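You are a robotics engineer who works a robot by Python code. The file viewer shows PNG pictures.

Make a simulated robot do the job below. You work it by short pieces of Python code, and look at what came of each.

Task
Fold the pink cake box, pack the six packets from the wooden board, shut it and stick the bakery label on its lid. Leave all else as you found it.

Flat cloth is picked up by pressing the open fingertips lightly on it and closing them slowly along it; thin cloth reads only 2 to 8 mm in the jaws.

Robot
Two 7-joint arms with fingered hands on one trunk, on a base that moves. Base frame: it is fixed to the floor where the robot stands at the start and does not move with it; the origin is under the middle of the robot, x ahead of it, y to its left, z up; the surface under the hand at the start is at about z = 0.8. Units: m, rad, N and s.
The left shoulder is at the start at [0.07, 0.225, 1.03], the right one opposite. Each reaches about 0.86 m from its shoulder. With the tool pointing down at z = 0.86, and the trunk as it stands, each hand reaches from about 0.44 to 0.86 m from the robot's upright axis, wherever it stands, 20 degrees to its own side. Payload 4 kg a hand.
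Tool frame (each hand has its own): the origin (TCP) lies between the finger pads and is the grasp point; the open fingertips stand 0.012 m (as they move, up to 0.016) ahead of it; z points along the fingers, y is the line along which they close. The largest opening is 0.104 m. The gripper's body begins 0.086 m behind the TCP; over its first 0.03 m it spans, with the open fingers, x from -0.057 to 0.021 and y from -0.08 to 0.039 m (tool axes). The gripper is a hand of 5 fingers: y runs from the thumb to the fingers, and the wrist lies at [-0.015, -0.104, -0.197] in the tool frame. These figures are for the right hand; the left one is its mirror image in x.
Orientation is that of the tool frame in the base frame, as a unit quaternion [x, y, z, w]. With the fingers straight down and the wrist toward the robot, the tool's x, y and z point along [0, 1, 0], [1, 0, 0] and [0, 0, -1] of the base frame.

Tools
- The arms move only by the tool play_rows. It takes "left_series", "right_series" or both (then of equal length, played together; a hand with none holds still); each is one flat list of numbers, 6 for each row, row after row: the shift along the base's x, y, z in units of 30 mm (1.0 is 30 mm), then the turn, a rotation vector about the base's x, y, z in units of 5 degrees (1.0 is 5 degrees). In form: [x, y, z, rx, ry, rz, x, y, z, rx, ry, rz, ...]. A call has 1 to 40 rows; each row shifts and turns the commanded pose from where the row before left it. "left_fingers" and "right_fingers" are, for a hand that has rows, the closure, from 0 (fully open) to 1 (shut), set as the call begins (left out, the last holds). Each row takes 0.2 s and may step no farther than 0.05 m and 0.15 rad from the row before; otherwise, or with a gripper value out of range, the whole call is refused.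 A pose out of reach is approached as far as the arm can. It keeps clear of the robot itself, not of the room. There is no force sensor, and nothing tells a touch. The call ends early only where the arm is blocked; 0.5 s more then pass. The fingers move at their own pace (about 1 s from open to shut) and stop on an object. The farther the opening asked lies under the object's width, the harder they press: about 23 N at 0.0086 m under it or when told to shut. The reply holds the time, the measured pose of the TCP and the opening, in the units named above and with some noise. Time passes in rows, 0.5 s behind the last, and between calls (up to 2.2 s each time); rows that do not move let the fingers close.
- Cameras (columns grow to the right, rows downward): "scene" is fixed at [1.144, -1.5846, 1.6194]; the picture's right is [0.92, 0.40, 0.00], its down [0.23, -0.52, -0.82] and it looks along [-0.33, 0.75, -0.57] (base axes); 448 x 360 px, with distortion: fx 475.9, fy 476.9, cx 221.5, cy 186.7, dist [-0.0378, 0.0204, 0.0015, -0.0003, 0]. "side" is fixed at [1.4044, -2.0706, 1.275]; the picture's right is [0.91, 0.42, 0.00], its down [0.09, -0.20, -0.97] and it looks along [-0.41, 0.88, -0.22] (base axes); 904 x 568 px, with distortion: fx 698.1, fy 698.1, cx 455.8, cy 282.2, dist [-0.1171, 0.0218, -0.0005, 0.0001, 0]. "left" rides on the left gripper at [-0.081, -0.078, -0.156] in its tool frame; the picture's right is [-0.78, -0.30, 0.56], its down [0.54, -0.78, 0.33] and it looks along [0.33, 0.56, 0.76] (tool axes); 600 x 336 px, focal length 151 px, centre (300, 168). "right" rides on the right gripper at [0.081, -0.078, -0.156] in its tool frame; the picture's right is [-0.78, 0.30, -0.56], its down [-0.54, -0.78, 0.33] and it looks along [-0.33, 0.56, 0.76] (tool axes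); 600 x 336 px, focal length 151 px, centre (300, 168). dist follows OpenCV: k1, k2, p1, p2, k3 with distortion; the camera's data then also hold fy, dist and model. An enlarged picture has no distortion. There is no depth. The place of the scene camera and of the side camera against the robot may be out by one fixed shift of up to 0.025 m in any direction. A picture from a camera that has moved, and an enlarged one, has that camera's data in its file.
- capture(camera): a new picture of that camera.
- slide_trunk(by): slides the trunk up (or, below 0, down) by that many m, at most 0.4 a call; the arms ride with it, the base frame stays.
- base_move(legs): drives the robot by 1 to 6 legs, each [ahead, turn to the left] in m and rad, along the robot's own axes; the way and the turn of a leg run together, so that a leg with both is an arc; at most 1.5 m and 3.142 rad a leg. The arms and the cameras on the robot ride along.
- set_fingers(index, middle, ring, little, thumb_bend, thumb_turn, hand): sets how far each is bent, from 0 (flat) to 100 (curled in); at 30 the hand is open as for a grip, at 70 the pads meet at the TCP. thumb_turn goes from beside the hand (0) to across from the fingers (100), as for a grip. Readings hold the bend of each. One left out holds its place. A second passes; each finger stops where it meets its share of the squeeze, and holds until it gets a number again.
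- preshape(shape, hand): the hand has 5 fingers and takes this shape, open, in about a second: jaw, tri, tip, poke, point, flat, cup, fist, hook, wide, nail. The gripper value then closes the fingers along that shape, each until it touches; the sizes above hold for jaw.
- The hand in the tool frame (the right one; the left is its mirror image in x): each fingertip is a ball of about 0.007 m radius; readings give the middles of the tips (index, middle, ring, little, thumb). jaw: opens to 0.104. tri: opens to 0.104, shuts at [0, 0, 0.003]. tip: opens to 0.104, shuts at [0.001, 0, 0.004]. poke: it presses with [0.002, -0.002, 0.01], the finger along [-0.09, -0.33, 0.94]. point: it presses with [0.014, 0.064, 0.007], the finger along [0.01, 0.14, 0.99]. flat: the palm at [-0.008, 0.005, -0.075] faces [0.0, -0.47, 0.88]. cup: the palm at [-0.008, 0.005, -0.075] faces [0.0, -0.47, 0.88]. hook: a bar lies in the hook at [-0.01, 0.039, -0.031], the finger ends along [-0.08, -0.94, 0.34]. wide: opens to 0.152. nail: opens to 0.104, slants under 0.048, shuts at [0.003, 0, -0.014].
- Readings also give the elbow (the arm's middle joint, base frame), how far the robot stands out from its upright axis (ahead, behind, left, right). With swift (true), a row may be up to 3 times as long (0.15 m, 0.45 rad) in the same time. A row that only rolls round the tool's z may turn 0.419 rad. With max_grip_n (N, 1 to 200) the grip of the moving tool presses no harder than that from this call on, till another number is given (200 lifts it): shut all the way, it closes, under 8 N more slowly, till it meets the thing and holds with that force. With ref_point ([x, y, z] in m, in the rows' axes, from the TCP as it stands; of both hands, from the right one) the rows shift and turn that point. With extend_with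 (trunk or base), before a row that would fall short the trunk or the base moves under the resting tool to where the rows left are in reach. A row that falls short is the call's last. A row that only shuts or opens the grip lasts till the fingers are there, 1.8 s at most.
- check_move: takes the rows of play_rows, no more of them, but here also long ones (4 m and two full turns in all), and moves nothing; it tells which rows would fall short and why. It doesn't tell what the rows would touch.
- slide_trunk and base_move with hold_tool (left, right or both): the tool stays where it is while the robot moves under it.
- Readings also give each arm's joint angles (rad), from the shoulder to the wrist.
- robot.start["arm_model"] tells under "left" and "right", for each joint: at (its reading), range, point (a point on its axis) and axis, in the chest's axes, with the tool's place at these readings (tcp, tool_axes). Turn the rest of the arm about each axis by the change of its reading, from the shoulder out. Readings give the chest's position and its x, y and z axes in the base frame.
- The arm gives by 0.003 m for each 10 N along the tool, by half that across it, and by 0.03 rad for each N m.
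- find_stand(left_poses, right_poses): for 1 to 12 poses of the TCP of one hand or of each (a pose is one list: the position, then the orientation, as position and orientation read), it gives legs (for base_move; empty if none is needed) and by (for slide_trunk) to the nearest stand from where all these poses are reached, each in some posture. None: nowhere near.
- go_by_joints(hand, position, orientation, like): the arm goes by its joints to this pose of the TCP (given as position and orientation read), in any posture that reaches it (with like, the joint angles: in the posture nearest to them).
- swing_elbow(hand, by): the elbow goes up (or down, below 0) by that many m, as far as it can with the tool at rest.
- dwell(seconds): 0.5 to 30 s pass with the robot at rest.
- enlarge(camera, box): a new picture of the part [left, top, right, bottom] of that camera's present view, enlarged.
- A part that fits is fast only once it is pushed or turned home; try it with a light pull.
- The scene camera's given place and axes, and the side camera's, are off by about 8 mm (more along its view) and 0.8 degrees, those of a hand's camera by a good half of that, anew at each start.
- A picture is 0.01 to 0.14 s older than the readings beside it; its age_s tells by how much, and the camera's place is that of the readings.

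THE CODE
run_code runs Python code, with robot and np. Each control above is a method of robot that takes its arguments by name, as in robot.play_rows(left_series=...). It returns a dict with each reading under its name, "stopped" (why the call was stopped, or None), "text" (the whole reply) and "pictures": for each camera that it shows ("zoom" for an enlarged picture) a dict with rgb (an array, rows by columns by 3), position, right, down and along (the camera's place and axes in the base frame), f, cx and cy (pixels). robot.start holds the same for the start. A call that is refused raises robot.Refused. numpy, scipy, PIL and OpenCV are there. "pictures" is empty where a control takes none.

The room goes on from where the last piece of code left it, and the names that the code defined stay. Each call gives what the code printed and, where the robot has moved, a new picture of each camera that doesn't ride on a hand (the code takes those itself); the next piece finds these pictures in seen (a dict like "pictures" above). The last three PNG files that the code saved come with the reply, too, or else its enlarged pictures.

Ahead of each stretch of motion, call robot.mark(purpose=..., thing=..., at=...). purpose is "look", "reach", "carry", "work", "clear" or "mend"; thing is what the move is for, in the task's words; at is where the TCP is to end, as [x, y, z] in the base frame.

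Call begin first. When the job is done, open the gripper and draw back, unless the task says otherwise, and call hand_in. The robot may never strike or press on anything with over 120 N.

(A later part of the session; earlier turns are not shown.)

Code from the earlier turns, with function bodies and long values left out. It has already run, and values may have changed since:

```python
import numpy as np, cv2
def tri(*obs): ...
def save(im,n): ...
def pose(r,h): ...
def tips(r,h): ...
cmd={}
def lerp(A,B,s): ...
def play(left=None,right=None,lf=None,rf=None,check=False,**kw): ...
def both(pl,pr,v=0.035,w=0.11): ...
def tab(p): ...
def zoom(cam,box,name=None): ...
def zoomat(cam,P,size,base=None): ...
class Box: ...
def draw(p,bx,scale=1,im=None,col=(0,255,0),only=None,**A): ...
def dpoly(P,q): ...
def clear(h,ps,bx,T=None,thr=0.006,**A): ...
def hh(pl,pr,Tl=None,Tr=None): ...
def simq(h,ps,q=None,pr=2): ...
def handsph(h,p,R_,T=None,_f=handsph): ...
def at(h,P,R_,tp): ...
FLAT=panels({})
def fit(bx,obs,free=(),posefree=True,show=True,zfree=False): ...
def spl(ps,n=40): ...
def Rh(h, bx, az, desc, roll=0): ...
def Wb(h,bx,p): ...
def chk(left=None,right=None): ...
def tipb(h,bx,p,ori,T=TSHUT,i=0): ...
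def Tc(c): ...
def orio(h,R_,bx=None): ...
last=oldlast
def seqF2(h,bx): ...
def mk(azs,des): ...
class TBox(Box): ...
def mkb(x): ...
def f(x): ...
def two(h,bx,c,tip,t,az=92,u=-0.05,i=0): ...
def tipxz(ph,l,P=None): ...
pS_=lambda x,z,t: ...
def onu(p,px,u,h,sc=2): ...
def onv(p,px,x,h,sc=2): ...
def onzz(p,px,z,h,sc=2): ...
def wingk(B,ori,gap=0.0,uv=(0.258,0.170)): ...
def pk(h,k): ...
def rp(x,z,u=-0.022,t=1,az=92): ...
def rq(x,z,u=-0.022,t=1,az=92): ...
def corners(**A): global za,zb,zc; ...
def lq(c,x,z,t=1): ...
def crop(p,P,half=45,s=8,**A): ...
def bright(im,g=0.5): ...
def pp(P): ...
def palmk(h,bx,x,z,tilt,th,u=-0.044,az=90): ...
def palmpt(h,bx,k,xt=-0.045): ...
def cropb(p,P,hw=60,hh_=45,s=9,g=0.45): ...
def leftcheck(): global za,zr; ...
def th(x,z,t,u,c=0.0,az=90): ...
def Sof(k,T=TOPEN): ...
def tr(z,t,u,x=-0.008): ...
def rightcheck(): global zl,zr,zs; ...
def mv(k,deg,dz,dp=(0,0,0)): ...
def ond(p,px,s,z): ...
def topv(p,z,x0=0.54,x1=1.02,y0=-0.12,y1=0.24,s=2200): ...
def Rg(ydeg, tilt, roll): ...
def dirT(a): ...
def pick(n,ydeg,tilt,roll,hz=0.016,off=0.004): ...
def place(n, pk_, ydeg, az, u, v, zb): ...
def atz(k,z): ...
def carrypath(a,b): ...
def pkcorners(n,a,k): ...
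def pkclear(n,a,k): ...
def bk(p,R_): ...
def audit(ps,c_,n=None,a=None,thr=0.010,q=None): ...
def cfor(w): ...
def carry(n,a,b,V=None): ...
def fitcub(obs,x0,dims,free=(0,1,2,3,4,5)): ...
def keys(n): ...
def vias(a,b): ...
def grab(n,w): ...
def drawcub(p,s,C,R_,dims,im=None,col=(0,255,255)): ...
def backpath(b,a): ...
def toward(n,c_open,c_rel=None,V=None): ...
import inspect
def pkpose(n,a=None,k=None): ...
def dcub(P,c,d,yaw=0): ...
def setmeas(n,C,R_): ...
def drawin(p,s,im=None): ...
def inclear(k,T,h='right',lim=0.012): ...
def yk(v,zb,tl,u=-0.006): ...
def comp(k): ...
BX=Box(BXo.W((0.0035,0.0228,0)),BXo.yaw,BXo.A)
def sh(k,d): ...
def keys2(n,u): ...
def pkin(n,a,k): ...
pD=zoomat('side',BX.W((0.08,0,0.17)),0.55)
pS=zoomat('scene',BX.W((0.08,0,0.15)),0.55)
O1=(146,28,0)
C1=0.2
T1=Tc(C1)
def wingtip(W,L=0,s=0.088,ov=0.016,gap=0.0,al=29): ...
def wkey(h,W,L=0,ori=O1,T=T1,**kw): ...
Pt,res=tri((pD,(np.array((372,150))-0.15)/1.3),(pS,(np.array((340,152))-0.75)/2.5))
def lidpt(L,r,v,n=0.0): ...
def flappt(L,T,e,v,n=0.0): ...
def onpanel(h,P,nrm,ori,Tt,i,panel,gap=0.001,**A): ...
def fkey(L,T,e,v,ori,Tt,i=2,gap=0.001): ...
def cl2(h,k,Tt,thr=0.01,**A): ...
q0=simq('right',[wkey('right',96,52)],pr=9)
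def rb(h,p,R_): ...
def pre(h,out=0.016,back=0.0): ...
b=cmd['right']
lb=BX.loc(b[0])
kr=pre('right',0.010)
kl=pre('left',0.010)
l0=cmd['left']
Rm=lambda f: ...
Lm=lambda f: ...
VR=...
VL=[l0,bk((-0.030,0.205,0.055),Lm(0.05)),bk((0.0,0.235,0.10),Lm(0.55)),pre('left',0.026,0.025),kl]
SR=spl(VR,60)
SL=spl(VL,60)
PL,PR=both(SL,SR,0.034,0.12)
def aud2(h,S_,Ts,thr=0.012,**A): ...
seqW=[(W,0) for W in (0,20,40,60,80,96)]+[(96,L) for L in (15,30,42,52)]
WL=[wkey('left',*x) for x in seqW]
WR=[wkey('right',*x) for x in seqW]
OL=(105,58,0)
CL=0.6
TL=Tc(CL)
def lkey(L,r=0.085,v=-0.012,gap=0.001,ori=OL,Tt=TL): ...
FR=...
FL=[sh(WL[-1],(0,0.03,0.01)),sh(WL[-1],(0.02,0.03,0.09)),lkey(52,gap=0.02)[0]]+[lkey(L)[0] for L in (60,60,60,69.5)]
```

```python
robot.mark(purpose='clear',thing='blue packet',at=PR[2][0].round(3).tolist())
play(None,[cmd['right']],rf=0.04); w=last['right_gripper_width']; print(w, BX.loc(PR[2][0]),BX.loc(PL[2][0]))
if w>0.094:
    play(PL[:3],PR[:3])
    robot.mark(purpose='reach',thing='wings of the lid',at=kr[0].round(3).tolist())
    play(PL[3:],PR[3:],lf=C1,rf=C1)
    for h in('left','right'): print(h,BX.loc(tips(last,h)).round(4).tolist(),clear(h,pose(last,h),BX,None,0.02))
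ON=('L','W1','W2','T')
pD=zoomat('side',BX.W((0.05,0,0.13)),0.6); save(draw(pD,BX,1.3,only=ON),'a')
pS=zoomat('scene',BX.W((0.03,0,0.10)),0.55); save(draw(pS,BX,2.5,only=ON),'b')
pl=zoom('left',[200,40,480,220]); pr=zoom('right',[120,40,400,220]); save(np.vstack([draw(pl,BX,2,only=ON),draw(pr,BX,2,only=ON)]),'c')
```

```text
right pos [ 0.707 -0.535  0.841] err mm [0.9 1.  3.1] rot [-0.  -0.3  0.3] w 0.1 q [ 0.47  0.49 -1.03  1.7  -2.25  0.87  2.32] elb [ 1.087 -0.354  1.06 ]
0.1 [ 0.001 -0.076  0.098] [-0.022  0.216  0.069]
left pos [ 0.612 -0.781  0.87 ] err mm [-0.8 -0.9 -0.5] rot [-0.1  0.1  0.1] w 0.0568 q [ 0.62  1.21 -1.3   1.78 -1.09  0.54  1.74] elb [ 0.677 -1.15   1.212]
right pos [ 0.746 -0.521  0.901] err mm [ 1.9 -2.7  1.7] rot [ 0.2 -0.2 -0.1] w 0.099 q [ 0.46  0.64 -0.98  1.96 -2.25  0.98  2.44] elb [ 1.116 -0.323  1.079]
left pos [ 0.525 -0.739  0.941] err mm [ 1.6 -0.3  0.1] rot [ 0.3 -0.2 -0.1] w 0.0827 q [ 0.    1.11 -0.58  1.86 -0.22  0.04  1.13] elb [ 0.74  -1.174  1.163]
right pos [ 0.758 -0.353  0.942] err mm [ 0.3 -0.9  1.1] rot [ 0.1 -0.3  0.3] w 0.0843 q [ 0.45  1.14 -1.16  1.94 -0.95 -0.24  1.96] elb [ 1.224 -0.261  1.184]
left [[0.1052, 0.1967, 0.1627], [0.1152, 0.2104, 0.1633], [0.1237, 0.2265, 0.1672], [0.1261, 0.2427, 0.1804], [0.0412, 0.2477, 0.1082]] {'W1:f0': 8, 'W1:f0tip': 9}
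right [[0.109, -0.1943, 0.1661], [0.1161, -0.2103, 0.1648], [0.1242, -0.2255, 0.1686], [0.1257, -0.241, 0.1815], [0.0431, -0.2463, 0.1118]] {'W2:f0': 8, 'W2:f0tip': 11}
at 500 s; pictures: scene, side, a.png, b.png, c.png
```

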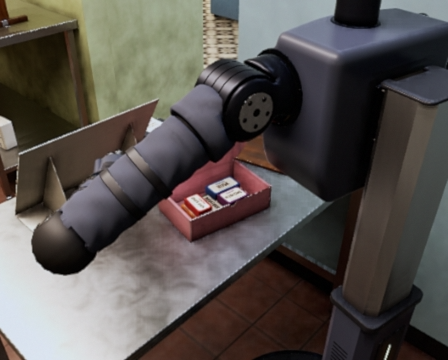

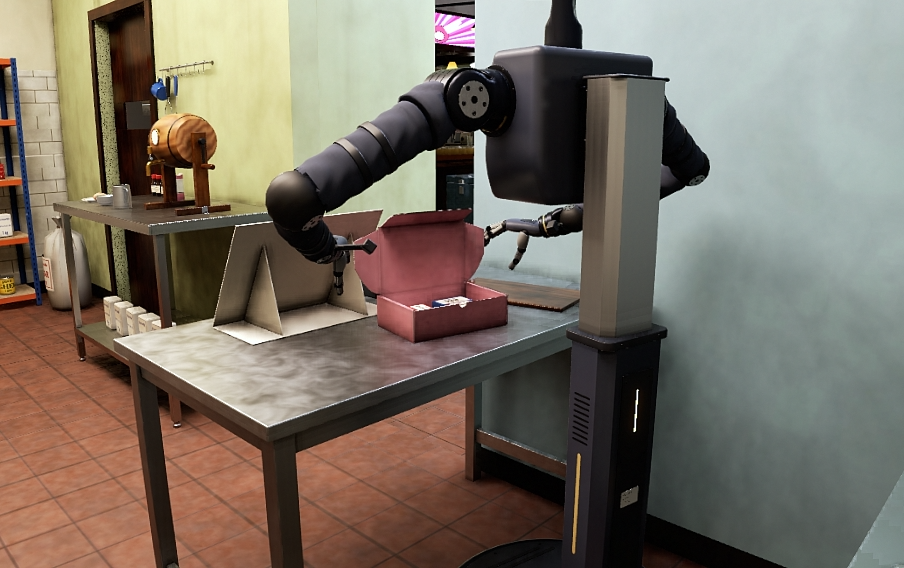

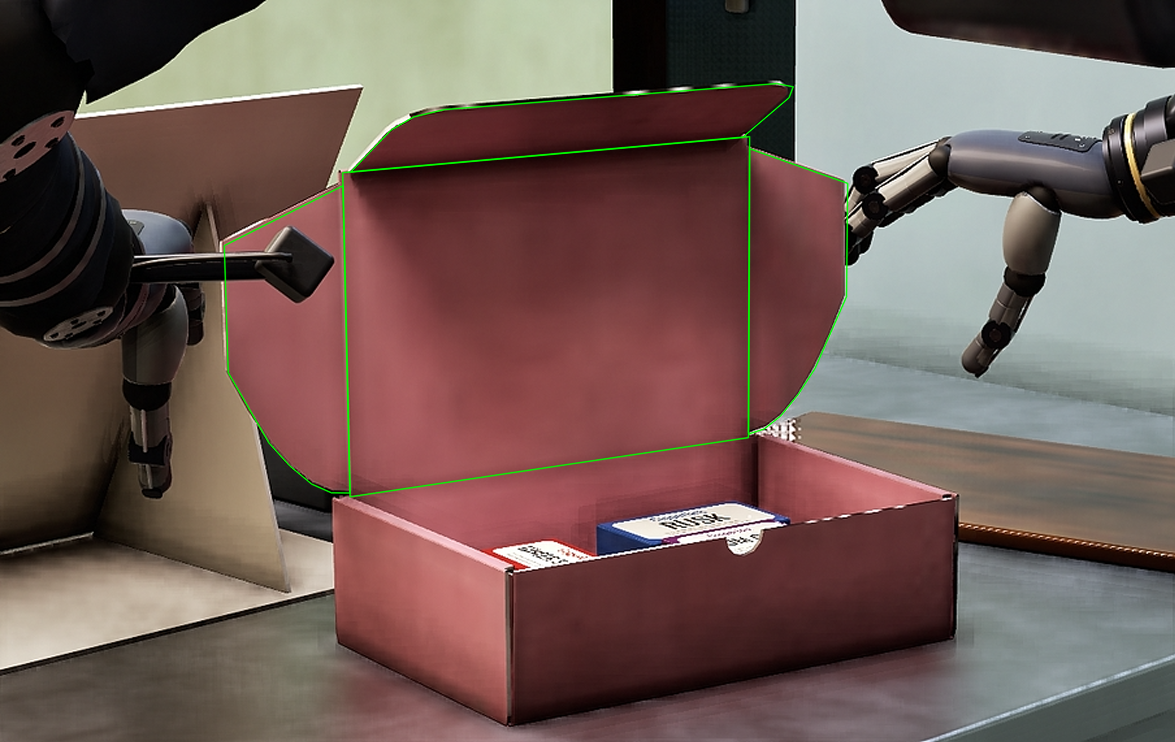

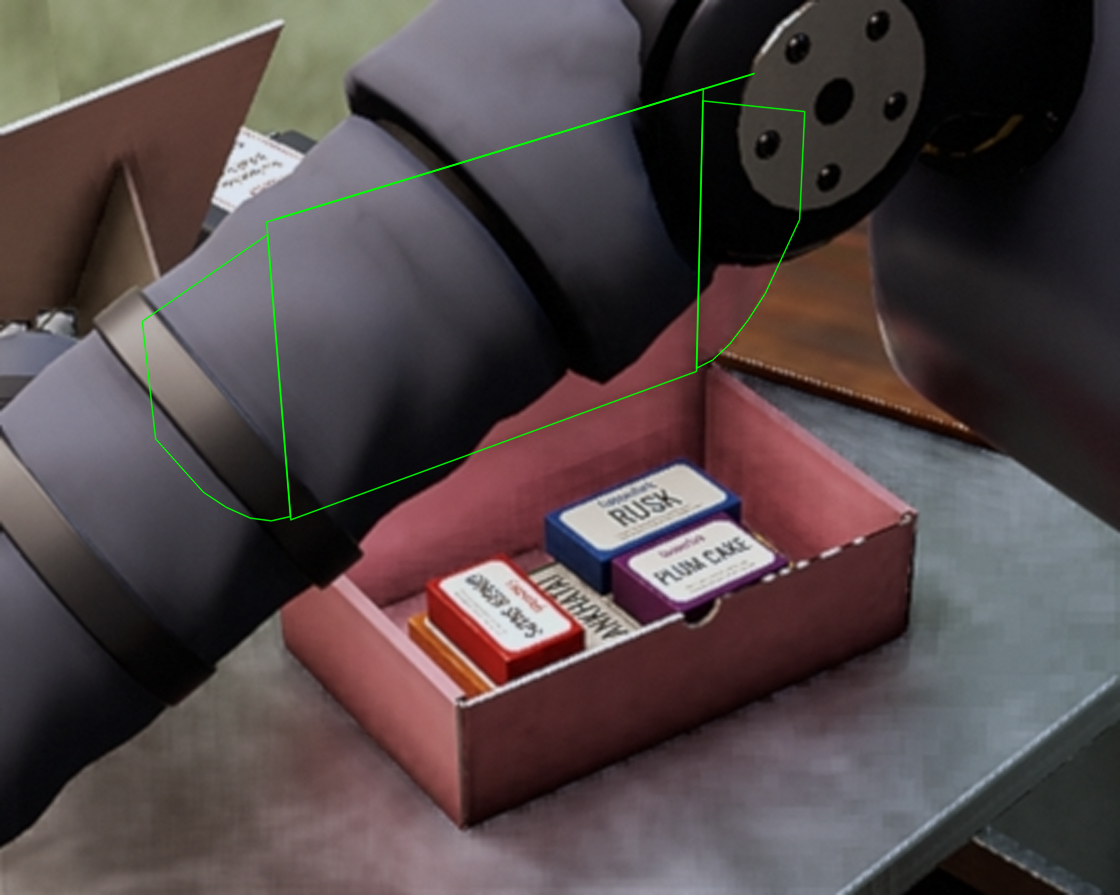

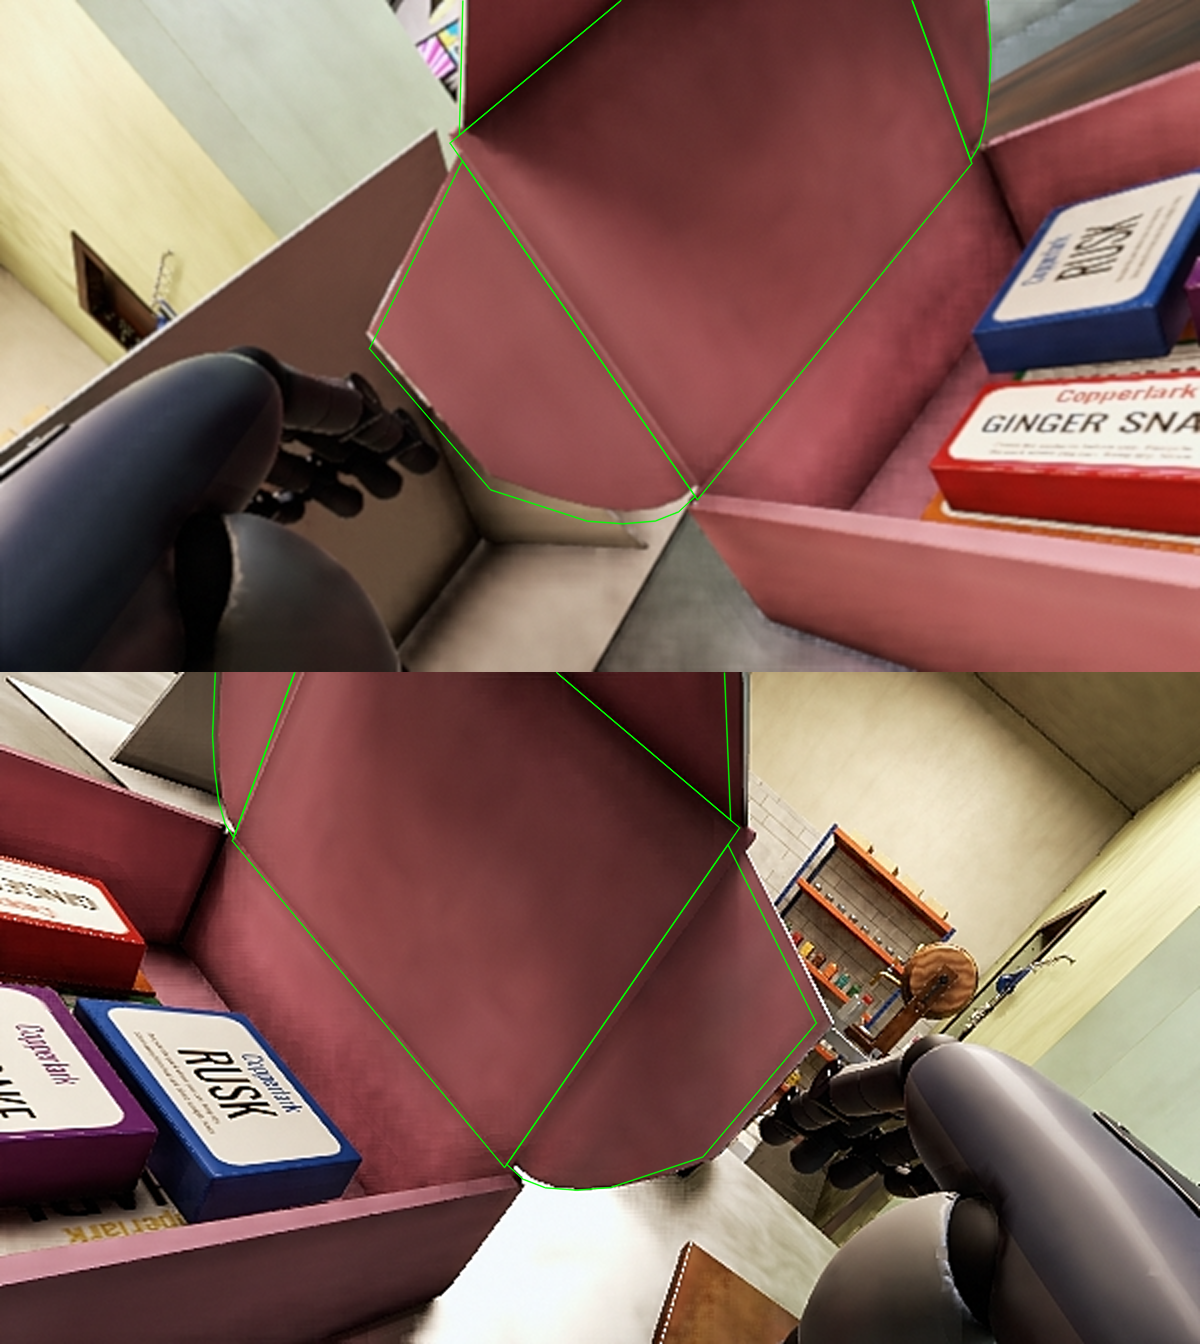

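```python
BX=Box(BX.W((0,-0.002,0)),BX.yaw,BX.A)
TT={h:np.array(last[h+'_fingertips'],float)*([1,1,1] if h=='right' else [-1,1,1]) for h in('left','right')}
print(TT['left'][0],TT['right'][0],T1[0])
Tav={h:0.5*(TT[h]+T1) for h in TT}
Ws=[(0,0.002),(8,0.001),(20,0),(34,0),(48,0),(62,0),(76,-0.0005),(88,-0.001),(97,-0.001)]
WL=[wkey('left',W,0,T=Tav['left'],gap=g) for W,g in Ws]; WR=[wkey('right',W,0,T=Tav['right'],gap=g) for W,g in Ws]
t=chk(WL,WR); print(t)
def lk(**A):
    global pS,pD,pl,pr
    pD=zoomat('side',BX.W((0.0,0,0.11)),0.55); save(draw(pD,BX,1.3,only=ON2,**A),'a')
    pS=zoomat('scene',BX.W((0.0,0,0.09)),0.5); save(draw(pS,BX,2.5,only=ON2,**A),'b')
    pl=zoom('left',[160,10,520,230]); pr=zoom('right',[80,10,440,230]); save(np.vstack([draw(pl,BX,2,only=ON2,**A),draw(pr,BX,2,only=ON2,**A)]),'c')
ON2=('L','W1','W2','T','F','S1','S2')
if 'every row' in t:
    robot.mark(purpose='work',thing='wings of the lid',at=WR[-1][0].round(3).tolist())
    play(WL,WR)
    for h in('left','right'): print(h,BX.loc(tips(last,h))[0].round(4).tolist(),last[h+'_bend'])
    lk(W1=95,W2=95)
```

```text
[0.006 0.047 0.004] [0.006 0.052 0.004] [0.006 0.049 0.005]
every row is in reach
left pos [ 0.624 -0.712  0.941] err mm [-0.8 -0.6  0.2] rot [ 0.4 -0.1  0. ] w 0.0817 q [-0.25  0.99 -0.48  2.12 -0.29 -0.17  1.  ] elb [ 0.789 -1.178  1.131]
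right pos [ 0.787 -0.449  0.941] err mm [2.8 0.6 1.7] rot [ 0.1 -0.3  0.2] w 0.0831 q [ 0.38  1.09 -1.28  2.16 -0.81 -0.52  1.66] elb [ 1.228 -0.273  1.164]
left [0.0348, 0.1255, 0.1648] [39.0, 38.0, 38.0, 39.0, 38.0, 98.0]
right [0.0312, -0.1269, 0.1637] [38.0, 38.0, 38.0, 39.0, 38.0, 98.0]
at 502 s; pictures: scene, side, a.png, b.png, c.png
```

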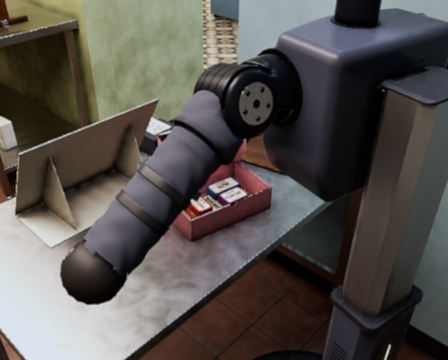

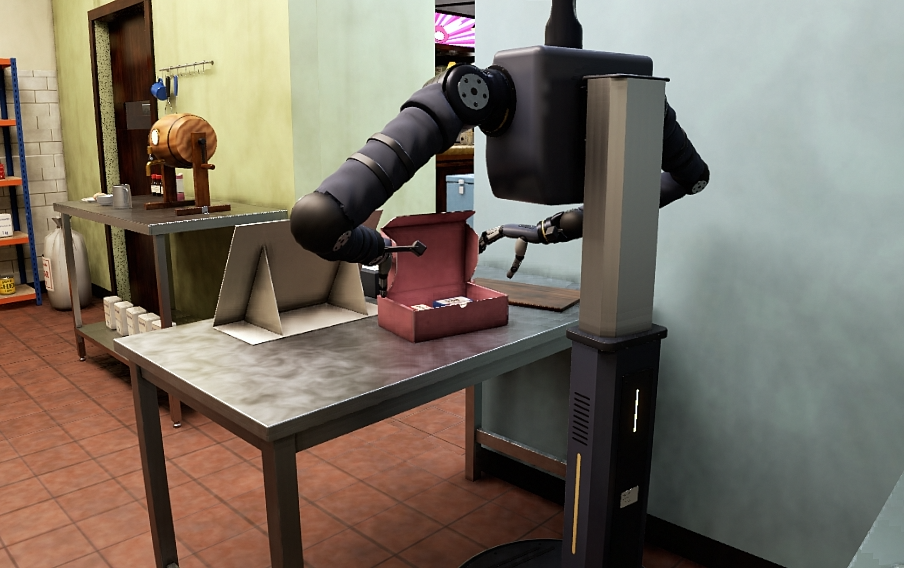

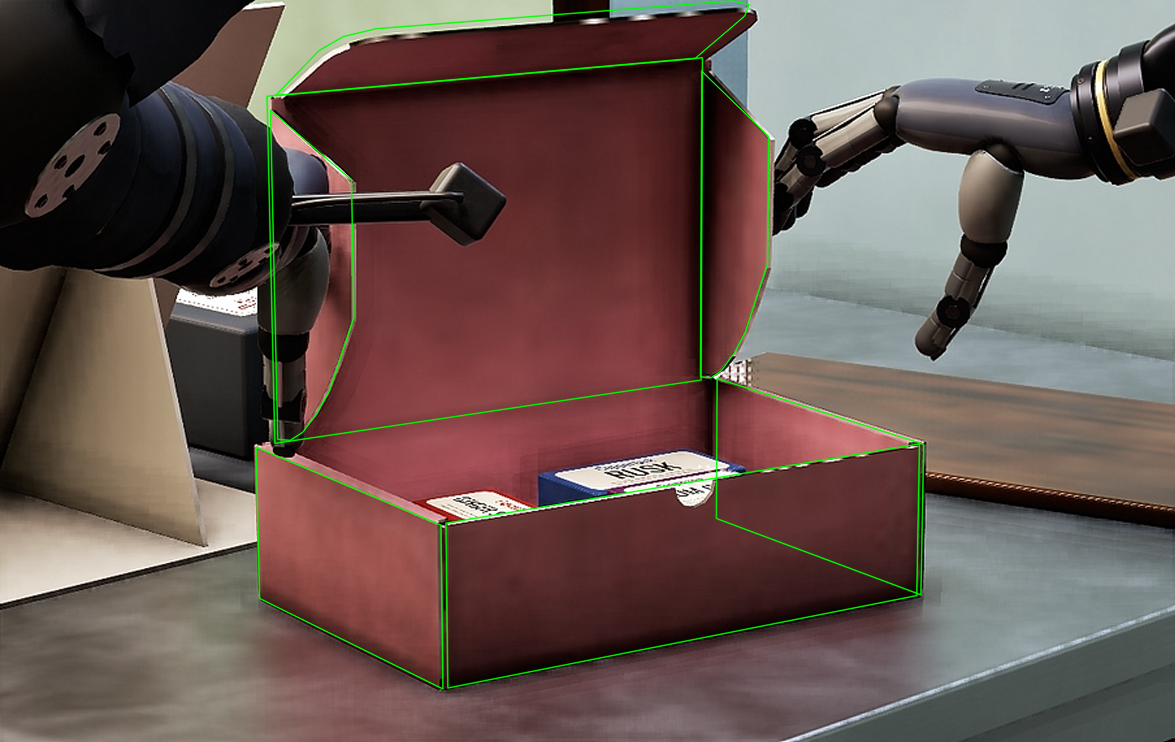

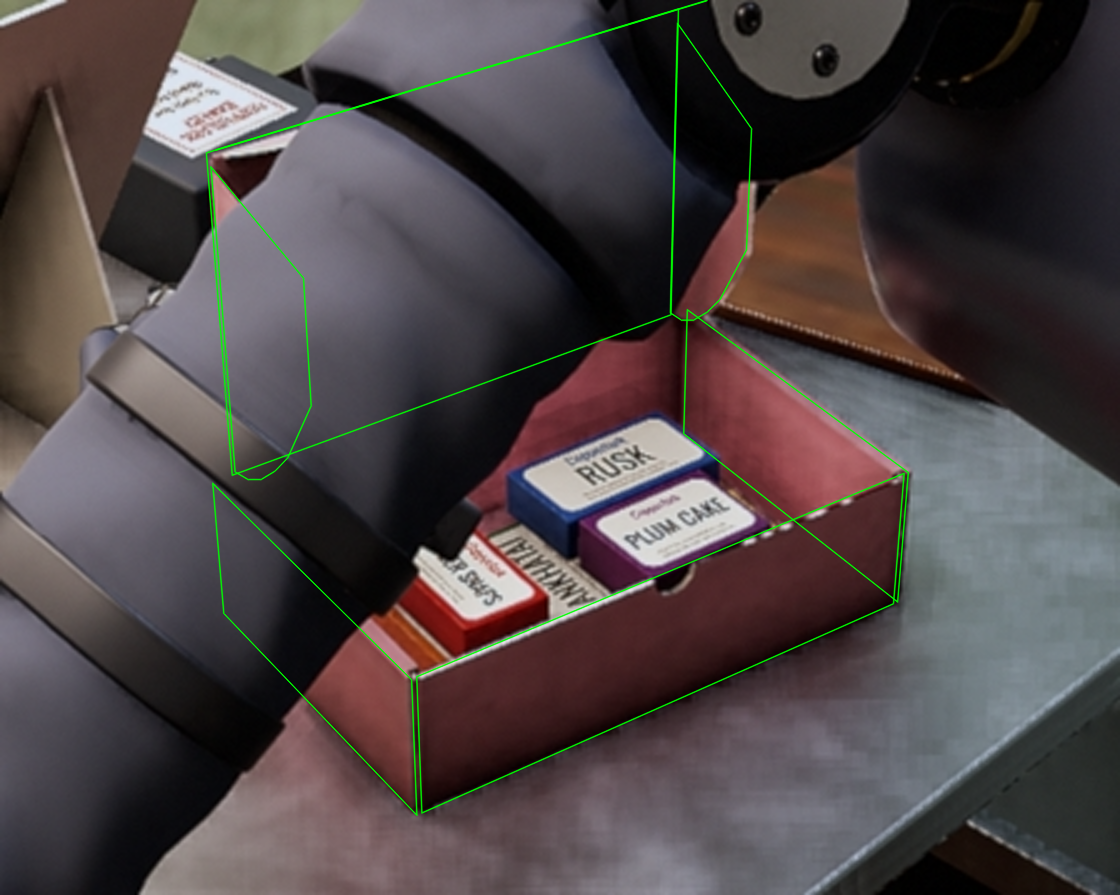

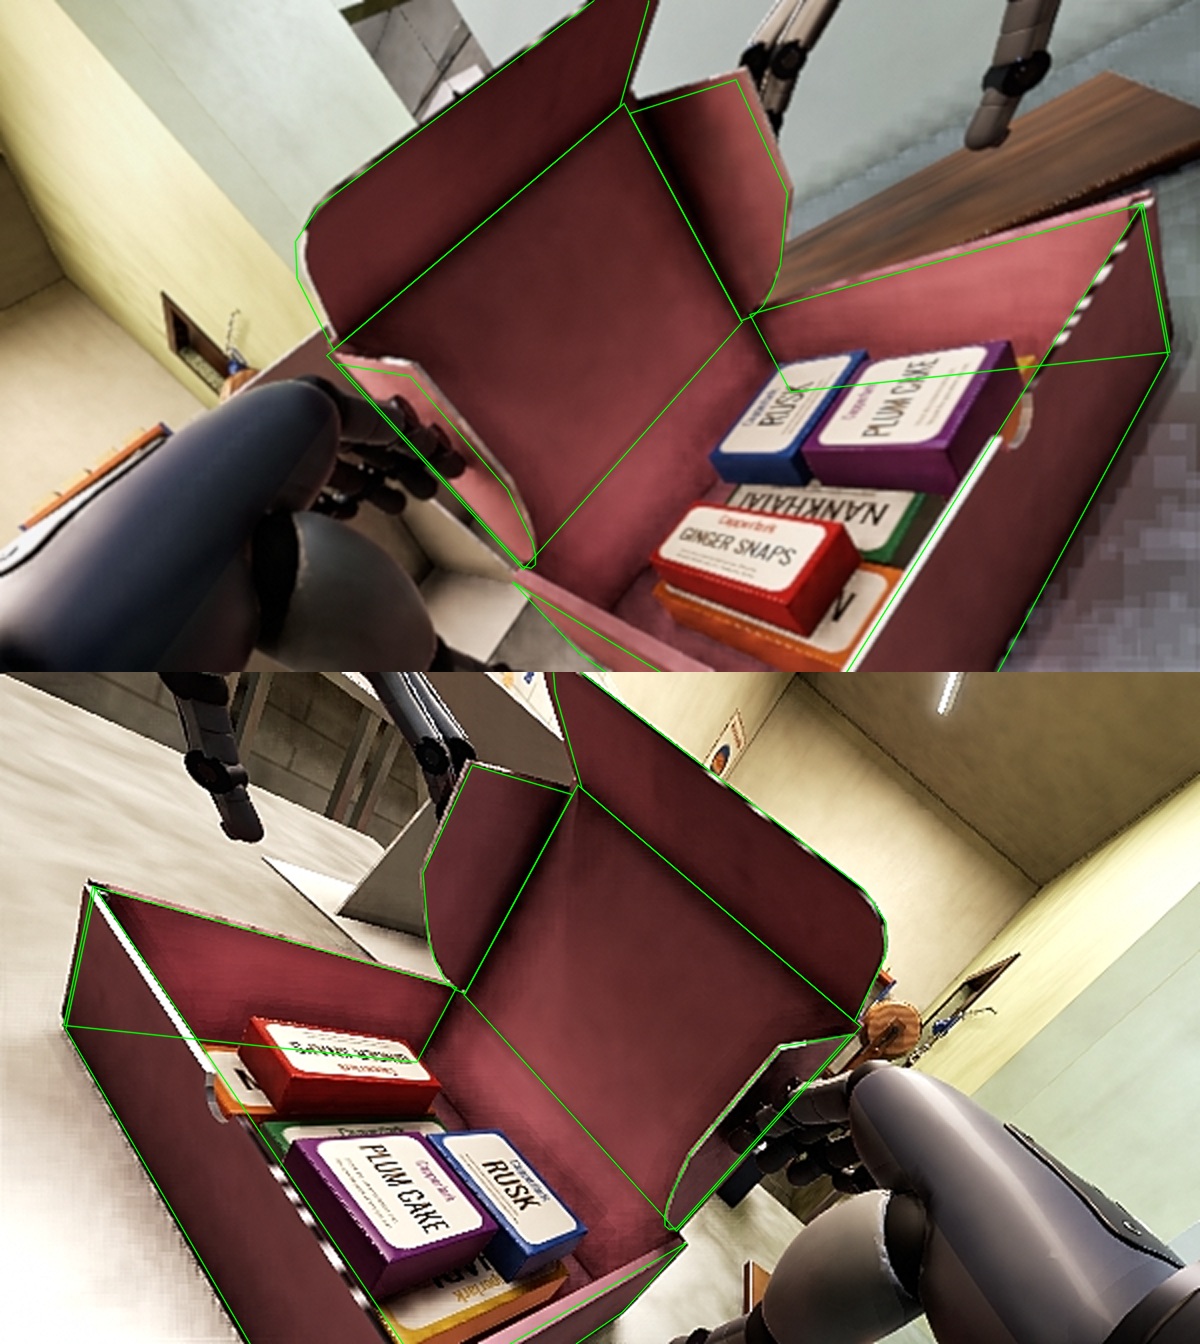

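```python
Ls=[3,10,19,28,37,45,50,52.5]
WL=[wkey('left',97,L,T=Tav['left'],gap=-0.001) for L in Ls]; WR=[wkey('right',97,L,T=Tav['right'],gap=-0.001) for L in Ls]
t=chk(WL,WR); print(t)
if 'every row' in t:
    robot.mark(purpose='work',thing='lid',at=WR[-1][0].round(3).tolist())
    play(WL,WR)
    for h in('left','right'): print(h,BX.loc(tips(last,h))[0].round(4).tolist(),last[h+'_bend'])
    lk(W1=95,W2=95,L=52)
```

```text
every row is in reach
left pos [ 0.666 -0.739  0.866] err mm [-1.2 -0.7 -0.5] rot [ 0.1 -0.1 -0.1] w 0.0826 q [-0.49  0.76 -0.34  1.97 -0.44  0.05  0.89] elb [ 0.873 -1.173  1.093]
right pos [ 0.831 -0.475  0.868] err mm [3.4 0.8 2. ] rot [ 0.  -0.2  0.2] w 0.0827 q [ 0.15  1.01 -1.26  2.01 -1.25 -0.55  1.94] elb [ 1.245 -0.302  1.129]
left [-0.0137, 0.1256, 0.0896] [38.0, 38.0, 38.0, 39.0, 38.0, 98.0]
right [-0.0195, -0.1274, 0.0899] [38.0, 38.0, 38.0, 39.0, 38.0, 98.0]
at 504 s; pictures: scene, side, a.png, b.png, c.png
```

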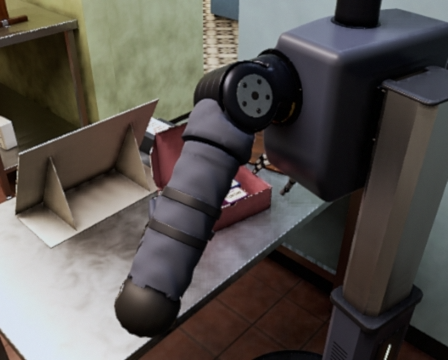

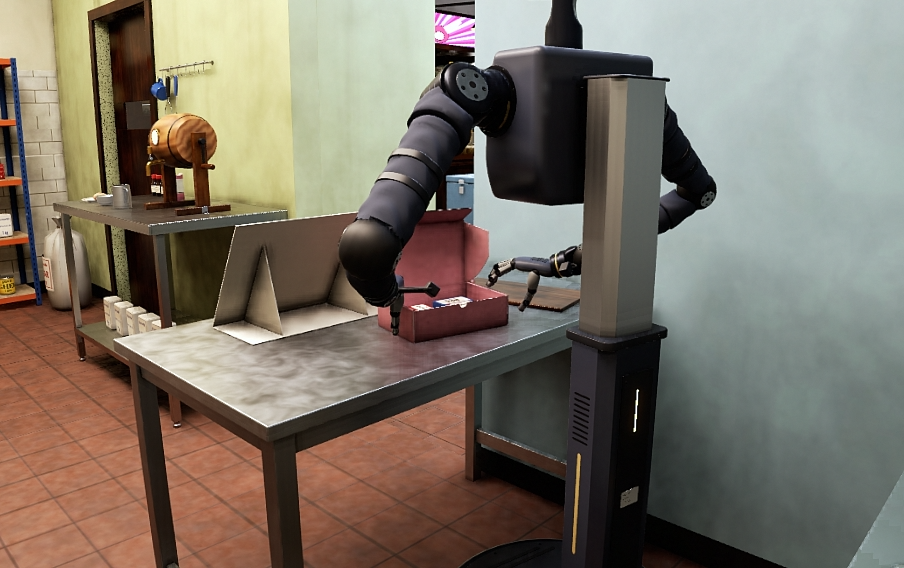

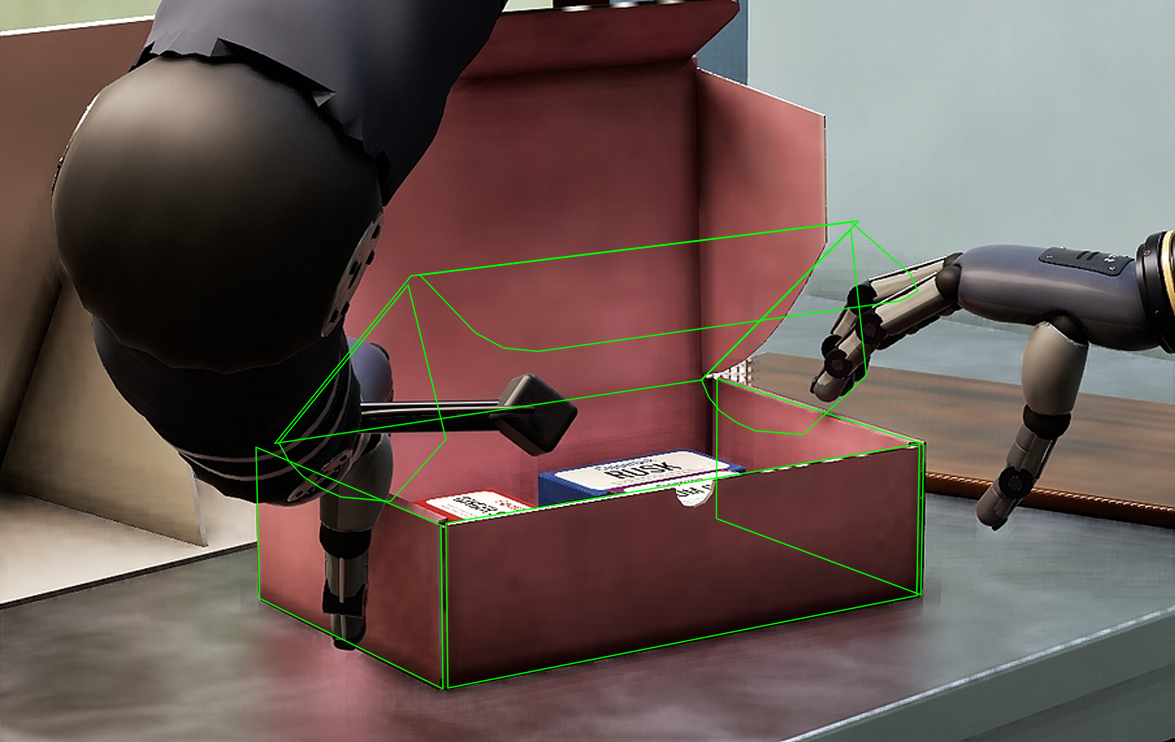

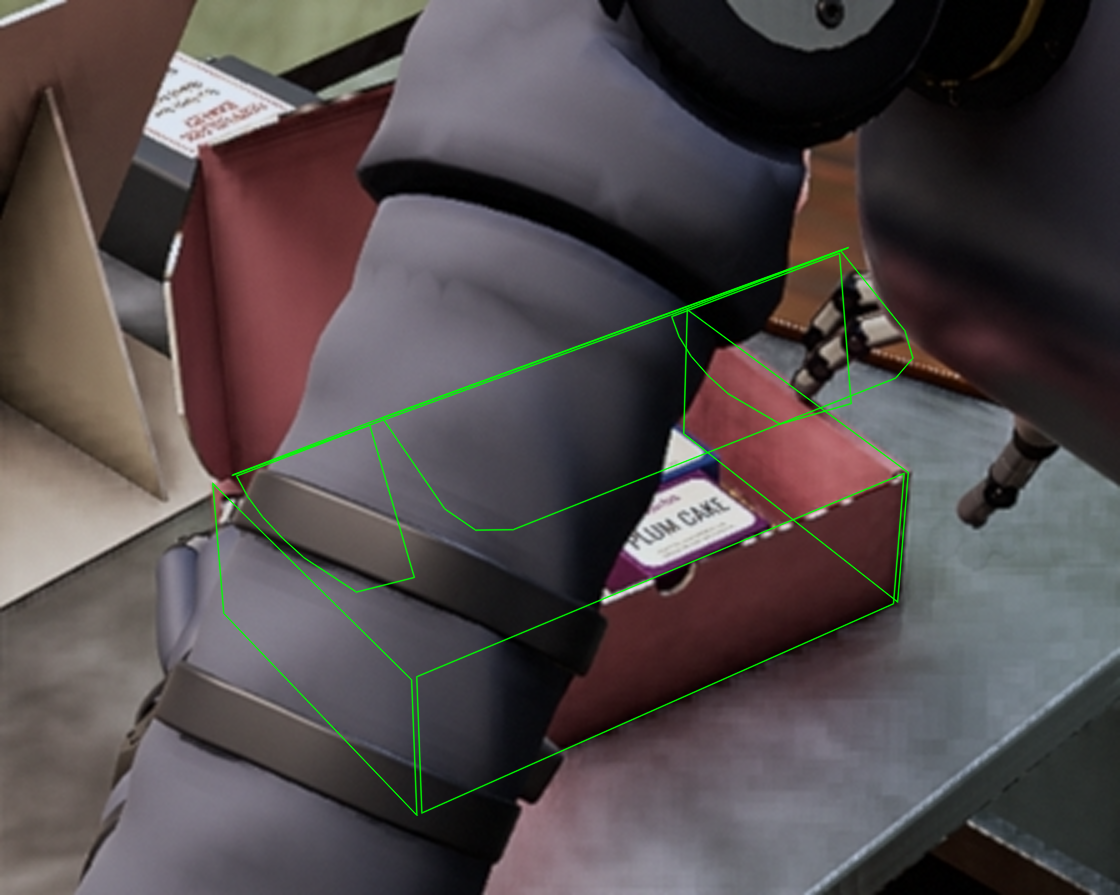

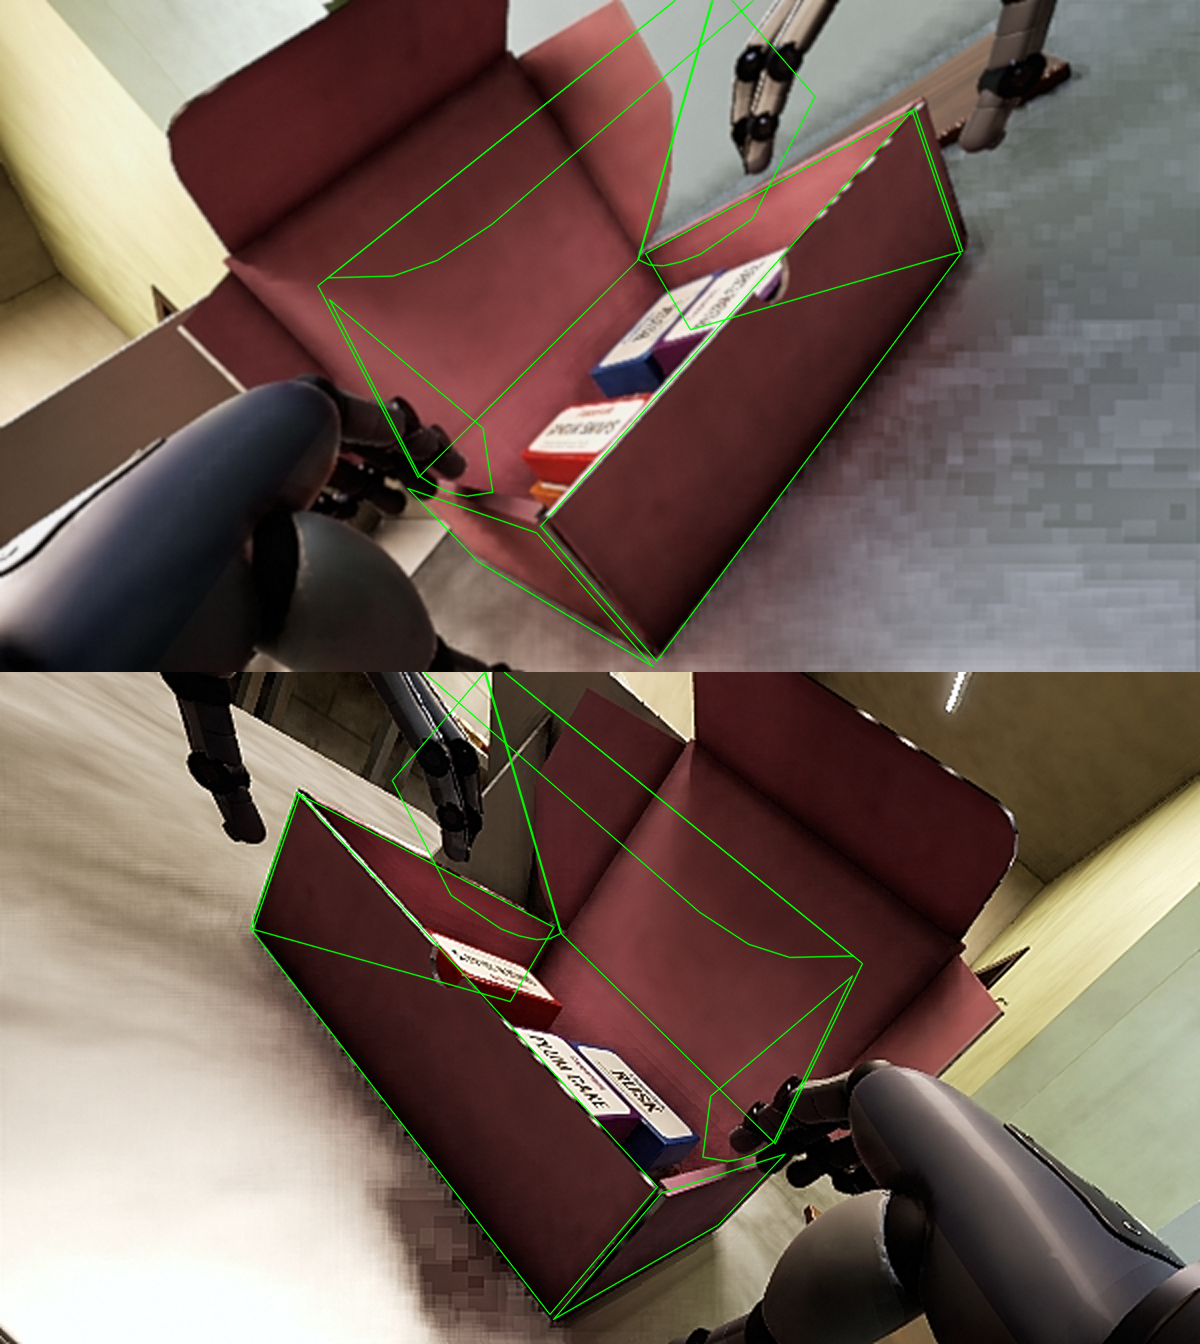

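```python
obs=[(pD,1.3,(825,116),'W2',None),]
print({n:FLAT[n][:,:2].round(4).tolist() for n in('W1','W2','T','L')})
pl0,pr0=pl,pr
w1=FLAT['W1'][:,:2]; w2=FLAT['W2'][:,:2]
def vtx(n,i): return tuple(FLAT[n][i,:2])
P=BX.polys(); print(BX.loc(P['W1']).round(3).tolist())
B2=fit(Box(BX.o,BX.yaw,{**BX.A,'W1':45,'W2':45}),[(pD,1.3,(825,116),'W2',vtx('W2',6)),(pD,1.3,(826,244),'W2',vtx('W2',5)),(pl,2,(180,327),'W1',vtx('W1',6)),(pr,2,(1003,1014-672),'W2',vtx('W2',6)),(pr,2,(586,689-672),'W1',vtx('W1',6)),(pS,2.5,(168,279),'W1',vtx('W1',6)),(pS,2.5,(180,411),'W1',vtx('W1',5)),(pS,2.5,(199,146),'L',vtx('L',2)),(pl,2,(224,260),'L',vtx('L',2)),(pr,2,(964,944-672),'L',vtx('L',3))],free=('W1','W2','L'),posefree=False)
```

```text
{'W1': [[0.1615, 0.1225], [0.163, 0.133], [0.169, 0.144], [0.18, 0.156], [0.193, 0.167], [0.231, 0.188], [0.294, 0.188], [0.318, 0.1225]], 'W2': [[0.1615, -0.1225], [0.163, -0.133], [0.169, -0.144], [0.18, -0.156], [0.193, -0.167], [0.231, -0.188], [0.294, -0.188], [0.318, -0.1225]], 'T': [[0.3245, -0.118], [0.3245, 0.118], [0.374, 0.118], [0.388, 0.112], [0.394, 0.098], [0.394, -0.098], [0.388, -0.112], [0.374, -0.118]], 'L': [[0.1595, -0.1225], [0.1595, 0.1225], [0.3245, 0.1225], [0.3245, -0.1225]]}
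[[0.085, 0.122, 0.076], [0.085, 0.133, 0.078], [0.085, 0.144, 0.084], [0.085, 0.156, 0.095], [0.085, 0.167, 0.108], [0.085, 0.188, 0.146], [0.085, 0.188, 0.209], [0.085, 0.122, 0.233]]
box [ 0.859 -0.318] yaw -192.0 {'W1': 48.8, 'W2': 44.3, 'L': -3.1} res [1.1 1.9 4.3 1.  1.7 1.6 2.3 1.5 5.9 1.4]
at 504 s; pictures: none, as the robot has not moved
```

```python
BX.A.update(L=-3,W1=48,W2=45,T=58)
def lidframe(L):
    l=np.radians(L); return np.array([0.085,0,0.0745]),np.array([-np.sin(l),0,np.cos(l)]),np.array([np.cos(l),0,np.sin(l)])
def corner(h,L,W,sf,ori,Tt,gl=0.001,gw=0.001):
    # left-hand description: index tip at height sf on the lid's back, thumb tip on the wing
    o,es,en=lidframe(L); R_=BX.R.T@Rh('left',BX,*ori); Tm=Tt*[-1,1,1]
    D=R_@(Tm[4]-Tm[0]); nmin=min((R_@(Tm[i]-Tm[0]))@en for i in range(4))
    P=o+es*sf+en*(0.007+gl-nmin); d=-((P+D-o)@en); w=np.radians(W)
    vt=0.1225+(0.007+gw+d*np.cos(w))/np.sin(w); P[1]=vt-D[1]
    return tipb(h,BX,P,ori,Tt,0),dict(d=round(float(d),3),s=round(float((P+D-o)@es),3),vf=round(float(P[1]),3),zt=round(float((P+D)[2]),3))
for ori,c_ in (((128,45,0),0.3),((125,42,0),0.3),((122,45,0),0.2),((125,45,0),0.4),((120,40,0),0.3),((128,45,-12),0.3),((128,45,12),0.3)):
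    print(ori,c_)
    for L,sf in ((-3,0.14),(20,0.125),(40,0.108),(58,0.095)):
        k,inf=corner('left',L,96,sf,ori,Tc(c_)); print('  ',L,inf,cl2('left',k,Tc(c_),0.007,L=L,W1=96,W2=96,T=58))
```

```text
(128, 45, 0) 0.3
   -3 {'d': 0.037, 's': 0.113, 'vf': 0.057, 'zt': 0.189} {'L:f0': -8, 'L:f0tip': -5, 'T:th': 3, 'T:f0': -6, 'T:f0tip': 6, 'W1:thtip': 1, 'W1:th': 2}
   20 {'d': 0.044, 's': 0.118, 'vf': 0.056, 'zt': 0.17} {'L:f0': 0, 'L:f0tip': 0, 'T:th': -1, 'T:f0': 1, 'W1:thtip': 0, 'W1:th': 1}
   40 {'d': 0.044, 's': 0.119, 'vf': 0.056, 'zt': 0.138} {'L:th': 0, 'L:f0tip': 0, 'T:th': 0, 'W1:thtip': 0, 'W1:th': 0}
   58 {'d': 0.038, 's': 0.122, 'vf': 0.057, 'zt': 0.107} {'L:f1tip': 6, 'L:th': -2, 'L:f0tip': 0, 'T:th': 5, 'W1:thtip': 0, 'W1:th': -1}
(125, 42, 0) 0.3
   -3 {'d': 0.033, 's': 0.109, 'vf': 0.056, 'zt': 0.185} {'L:f0': -8, 'L:f0tip': -5, 'T:th': 7, 'T:f0': -7, 'T:f0tip': 6, 'W1:thtip': 1, 'W1:th': 3}
   20 {'d': 0.042, 's': 0.112, 'vf': 0.055, 'zt': 0.165} {'L:f0': 0, 'L:f0tip': -1, 'T:th': 3, 'T:f0': 0, 'W1:thtip': 1, 'W1:th': 2}
   40 {'d': 0.043, 's': 0.113, 'vf': 0.055, 'zt': 0.133} {'L:th': 1, 'L:f0tip': 0, 'T:th': 2, 'W1:thtip': 1, 'W1:th': 1}
   58 {'d': 0.039, 's': 0.115, 'vf': 0.056, 'zt': 0.102} {'L:f1tip': 7, 'L:th': 0, 'L:f0tip': 0, 'W1:thtip': 0, 'W1:th': 1}
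(122, 45, 0) 0.2
   -3 {'d': 0.035, 's': 0.11, 'vf': 0.044, 'zt': 0.186} {'L:f0': -8, 'L:f0tip': -5, 'T:th': -1, 'T:f0': -7, 'T:f0tip': 6, 'W1:thtip': 1, 'W1:th': 1}
   20 {'d': 0.043, 's': 0.114, 'vf': 0.043, 'zt': 0.167} {'L:f0': 0, 'L:f0tip': -1, 'T:th': -3, 'T:f0': 1, 'W1:thtip': 0, 'W1:th': 0}
   40 {'d': 0.044, 's': 0.115, 'vf': 0.043, 'zt': 0.134} {'L:th': -5, 'L:f0tip': 0, 'T:th': -3, 'W1:thtip': 0, 'W1:th': -2}
   58 {'d': 0.039, 's': 0.118, 'vf': 0.044, 'zt': 0.104} {'L:f1tip': 7, 'L:th': -3, 'L:f0tip': 0, 'T:th': 5, 'W1:thtip': -1, 'W1:th': -2}
(125, 45, 0) 0.4
   -3 {'d': 0.028, 's': 0.116, 'vf': 0.064, 'zt': 0.192} {'L:f0': -7, 'L:f0tip': -4, 'T:th': 5, 'T:f0': -5, 'T:f0tip': 6, 'W1:thtip': 1, 'W1:th': 3}
   20 {'d': 0.035, 's': 0.117, 'vf': 0.063, 'zt': 0.173} {'L:f0': 1, 'L:f0tip': 0, 'T:th': 4, 'T:f0': 4, 'W1:thtip': 1, 'W1:th': 2}
   40 {'d': 0.035, 's': 0.115, 'vf': 0.063, 'zt': 0.141} {'L:th': 0, 'L:f0tip': 0, 'T:th': 4, 'W1:thtip': 1, 'W1:th': 1}
   58 {'d': 0.03, 's': 0.115, 'vf': 0.064, 'zt': 0.11} {'L:f1tip': 7, 'L:th': 1, 'L:f0tip': 0, 'W1:thtip': 0, 'W1:th': 1}
(120, 40, 0) 0.3
   -3 {'d': 0.026, 's': 0.106, 'vf': 0.055, 'zt': 0.182} {'L:f0': -8, 'L:f0tip': -5, 'T:f0': -7, 'T:f0tip': 6, 'W1:thtip': 1, 'W1:th': 4}
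   20 {'d': 0.036, 's': 0.107, 'vf': 0.053, 'zt': 0.163} {'L:f0': 0, 'L:f0tip': -1, 'T:th': 7, 'T:f0': 1, 'W1:thtip': 1, 'W1:th': 3}
   40 {'d': 0.04, 's': 0.106, 'vf': 0.053, 'zt': 0.13} {'L:th': 2, 'L:f0': 7, 'L:f0tip': 0, 'T:th': 6, 'W1:thtip': 1, 'W1:th': 2}
   58 {'d': 0.038, 's': 0.108, 'vf': 0.053, 'zt': 0.1} {'L:th': 3, 'L:f0tip': 0, 'W1:thtip': 1, 'W1:th': 2}
(128, 45, -12) 0.3
   -3 {'d': 0.024, 's': 0.116, 'vf': 0.05, 'zt': 0.191} {'L:f0': -9, 'L:f0tip': -6, 'T:th': -2, 'T:f0': -8, 'T:f0tip': 6, 'W1:thtip': 0, 'W1:th': 1}
   20 {'d': 0.031, 's': 0.115, 'vf': 0.05, 'zt': 0.172} {'L:f0': -2, 'L:f0tip': -1, 'T:th': -4, 'T:f0': -2, 'W1:thtip': 0, 'W1:th': -1}
   40 {'d': 0.032, 's': 0.112, 'vf': 0.049, 'zt': 0.14} {'L:th': -6, 'L:f0': 6, 'L:f0tip': 0, 'T:th': -3, 'W1:thtip': -1, 'W1:th': -3}
   58 {'d': 0.029, 's': 0.111, 'vf': 0.05, 'zt': 0.109} {'L:th': -3, 'L:f0tip': 0, 'W1:thtip': -1, 'W1:th': -3}
(128, 45, 12) 0.3
   -3 {'d': 0.05, 's': 0.112, 'vf': 0.066, 'zt': 0.189} {'L:f0': -6, 'L:f0tip': -4, 'T:f0': -5, 'T:f0tip': 6, 'W1:thtip': 1, 'W1:th': 3}
   20 {'d': 0.056, 's': 0.122, 'vf': 0.065, 'zt': 0.17} {'L:f0': 2, 'L:f0tip': 0, 'T:th': 3, 'T:f0': 4, 'W1:thtip': 1, 'W1:th': 3}
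   40 {'d': 0.053, 's': 0.127, 'vf': 0.065, 'zt': 0.138} {'L:f1tip': 7, 'L:f0tip': 0, 'T:th': 4, 'W1:thtip': 1, 'W1:th': 2}
   58 {'d': 0.044, 's': 0.132, 'vf': 0.066, 'zt': 0.107} {'L:f1tip': 3, 'L:th': 1, 'L:f0tip': 0, 'T:th': 6, 'W1:thtip': 1, 'W1:th': 1}
at 504 s; pictures: none, as the robot has not moved
```

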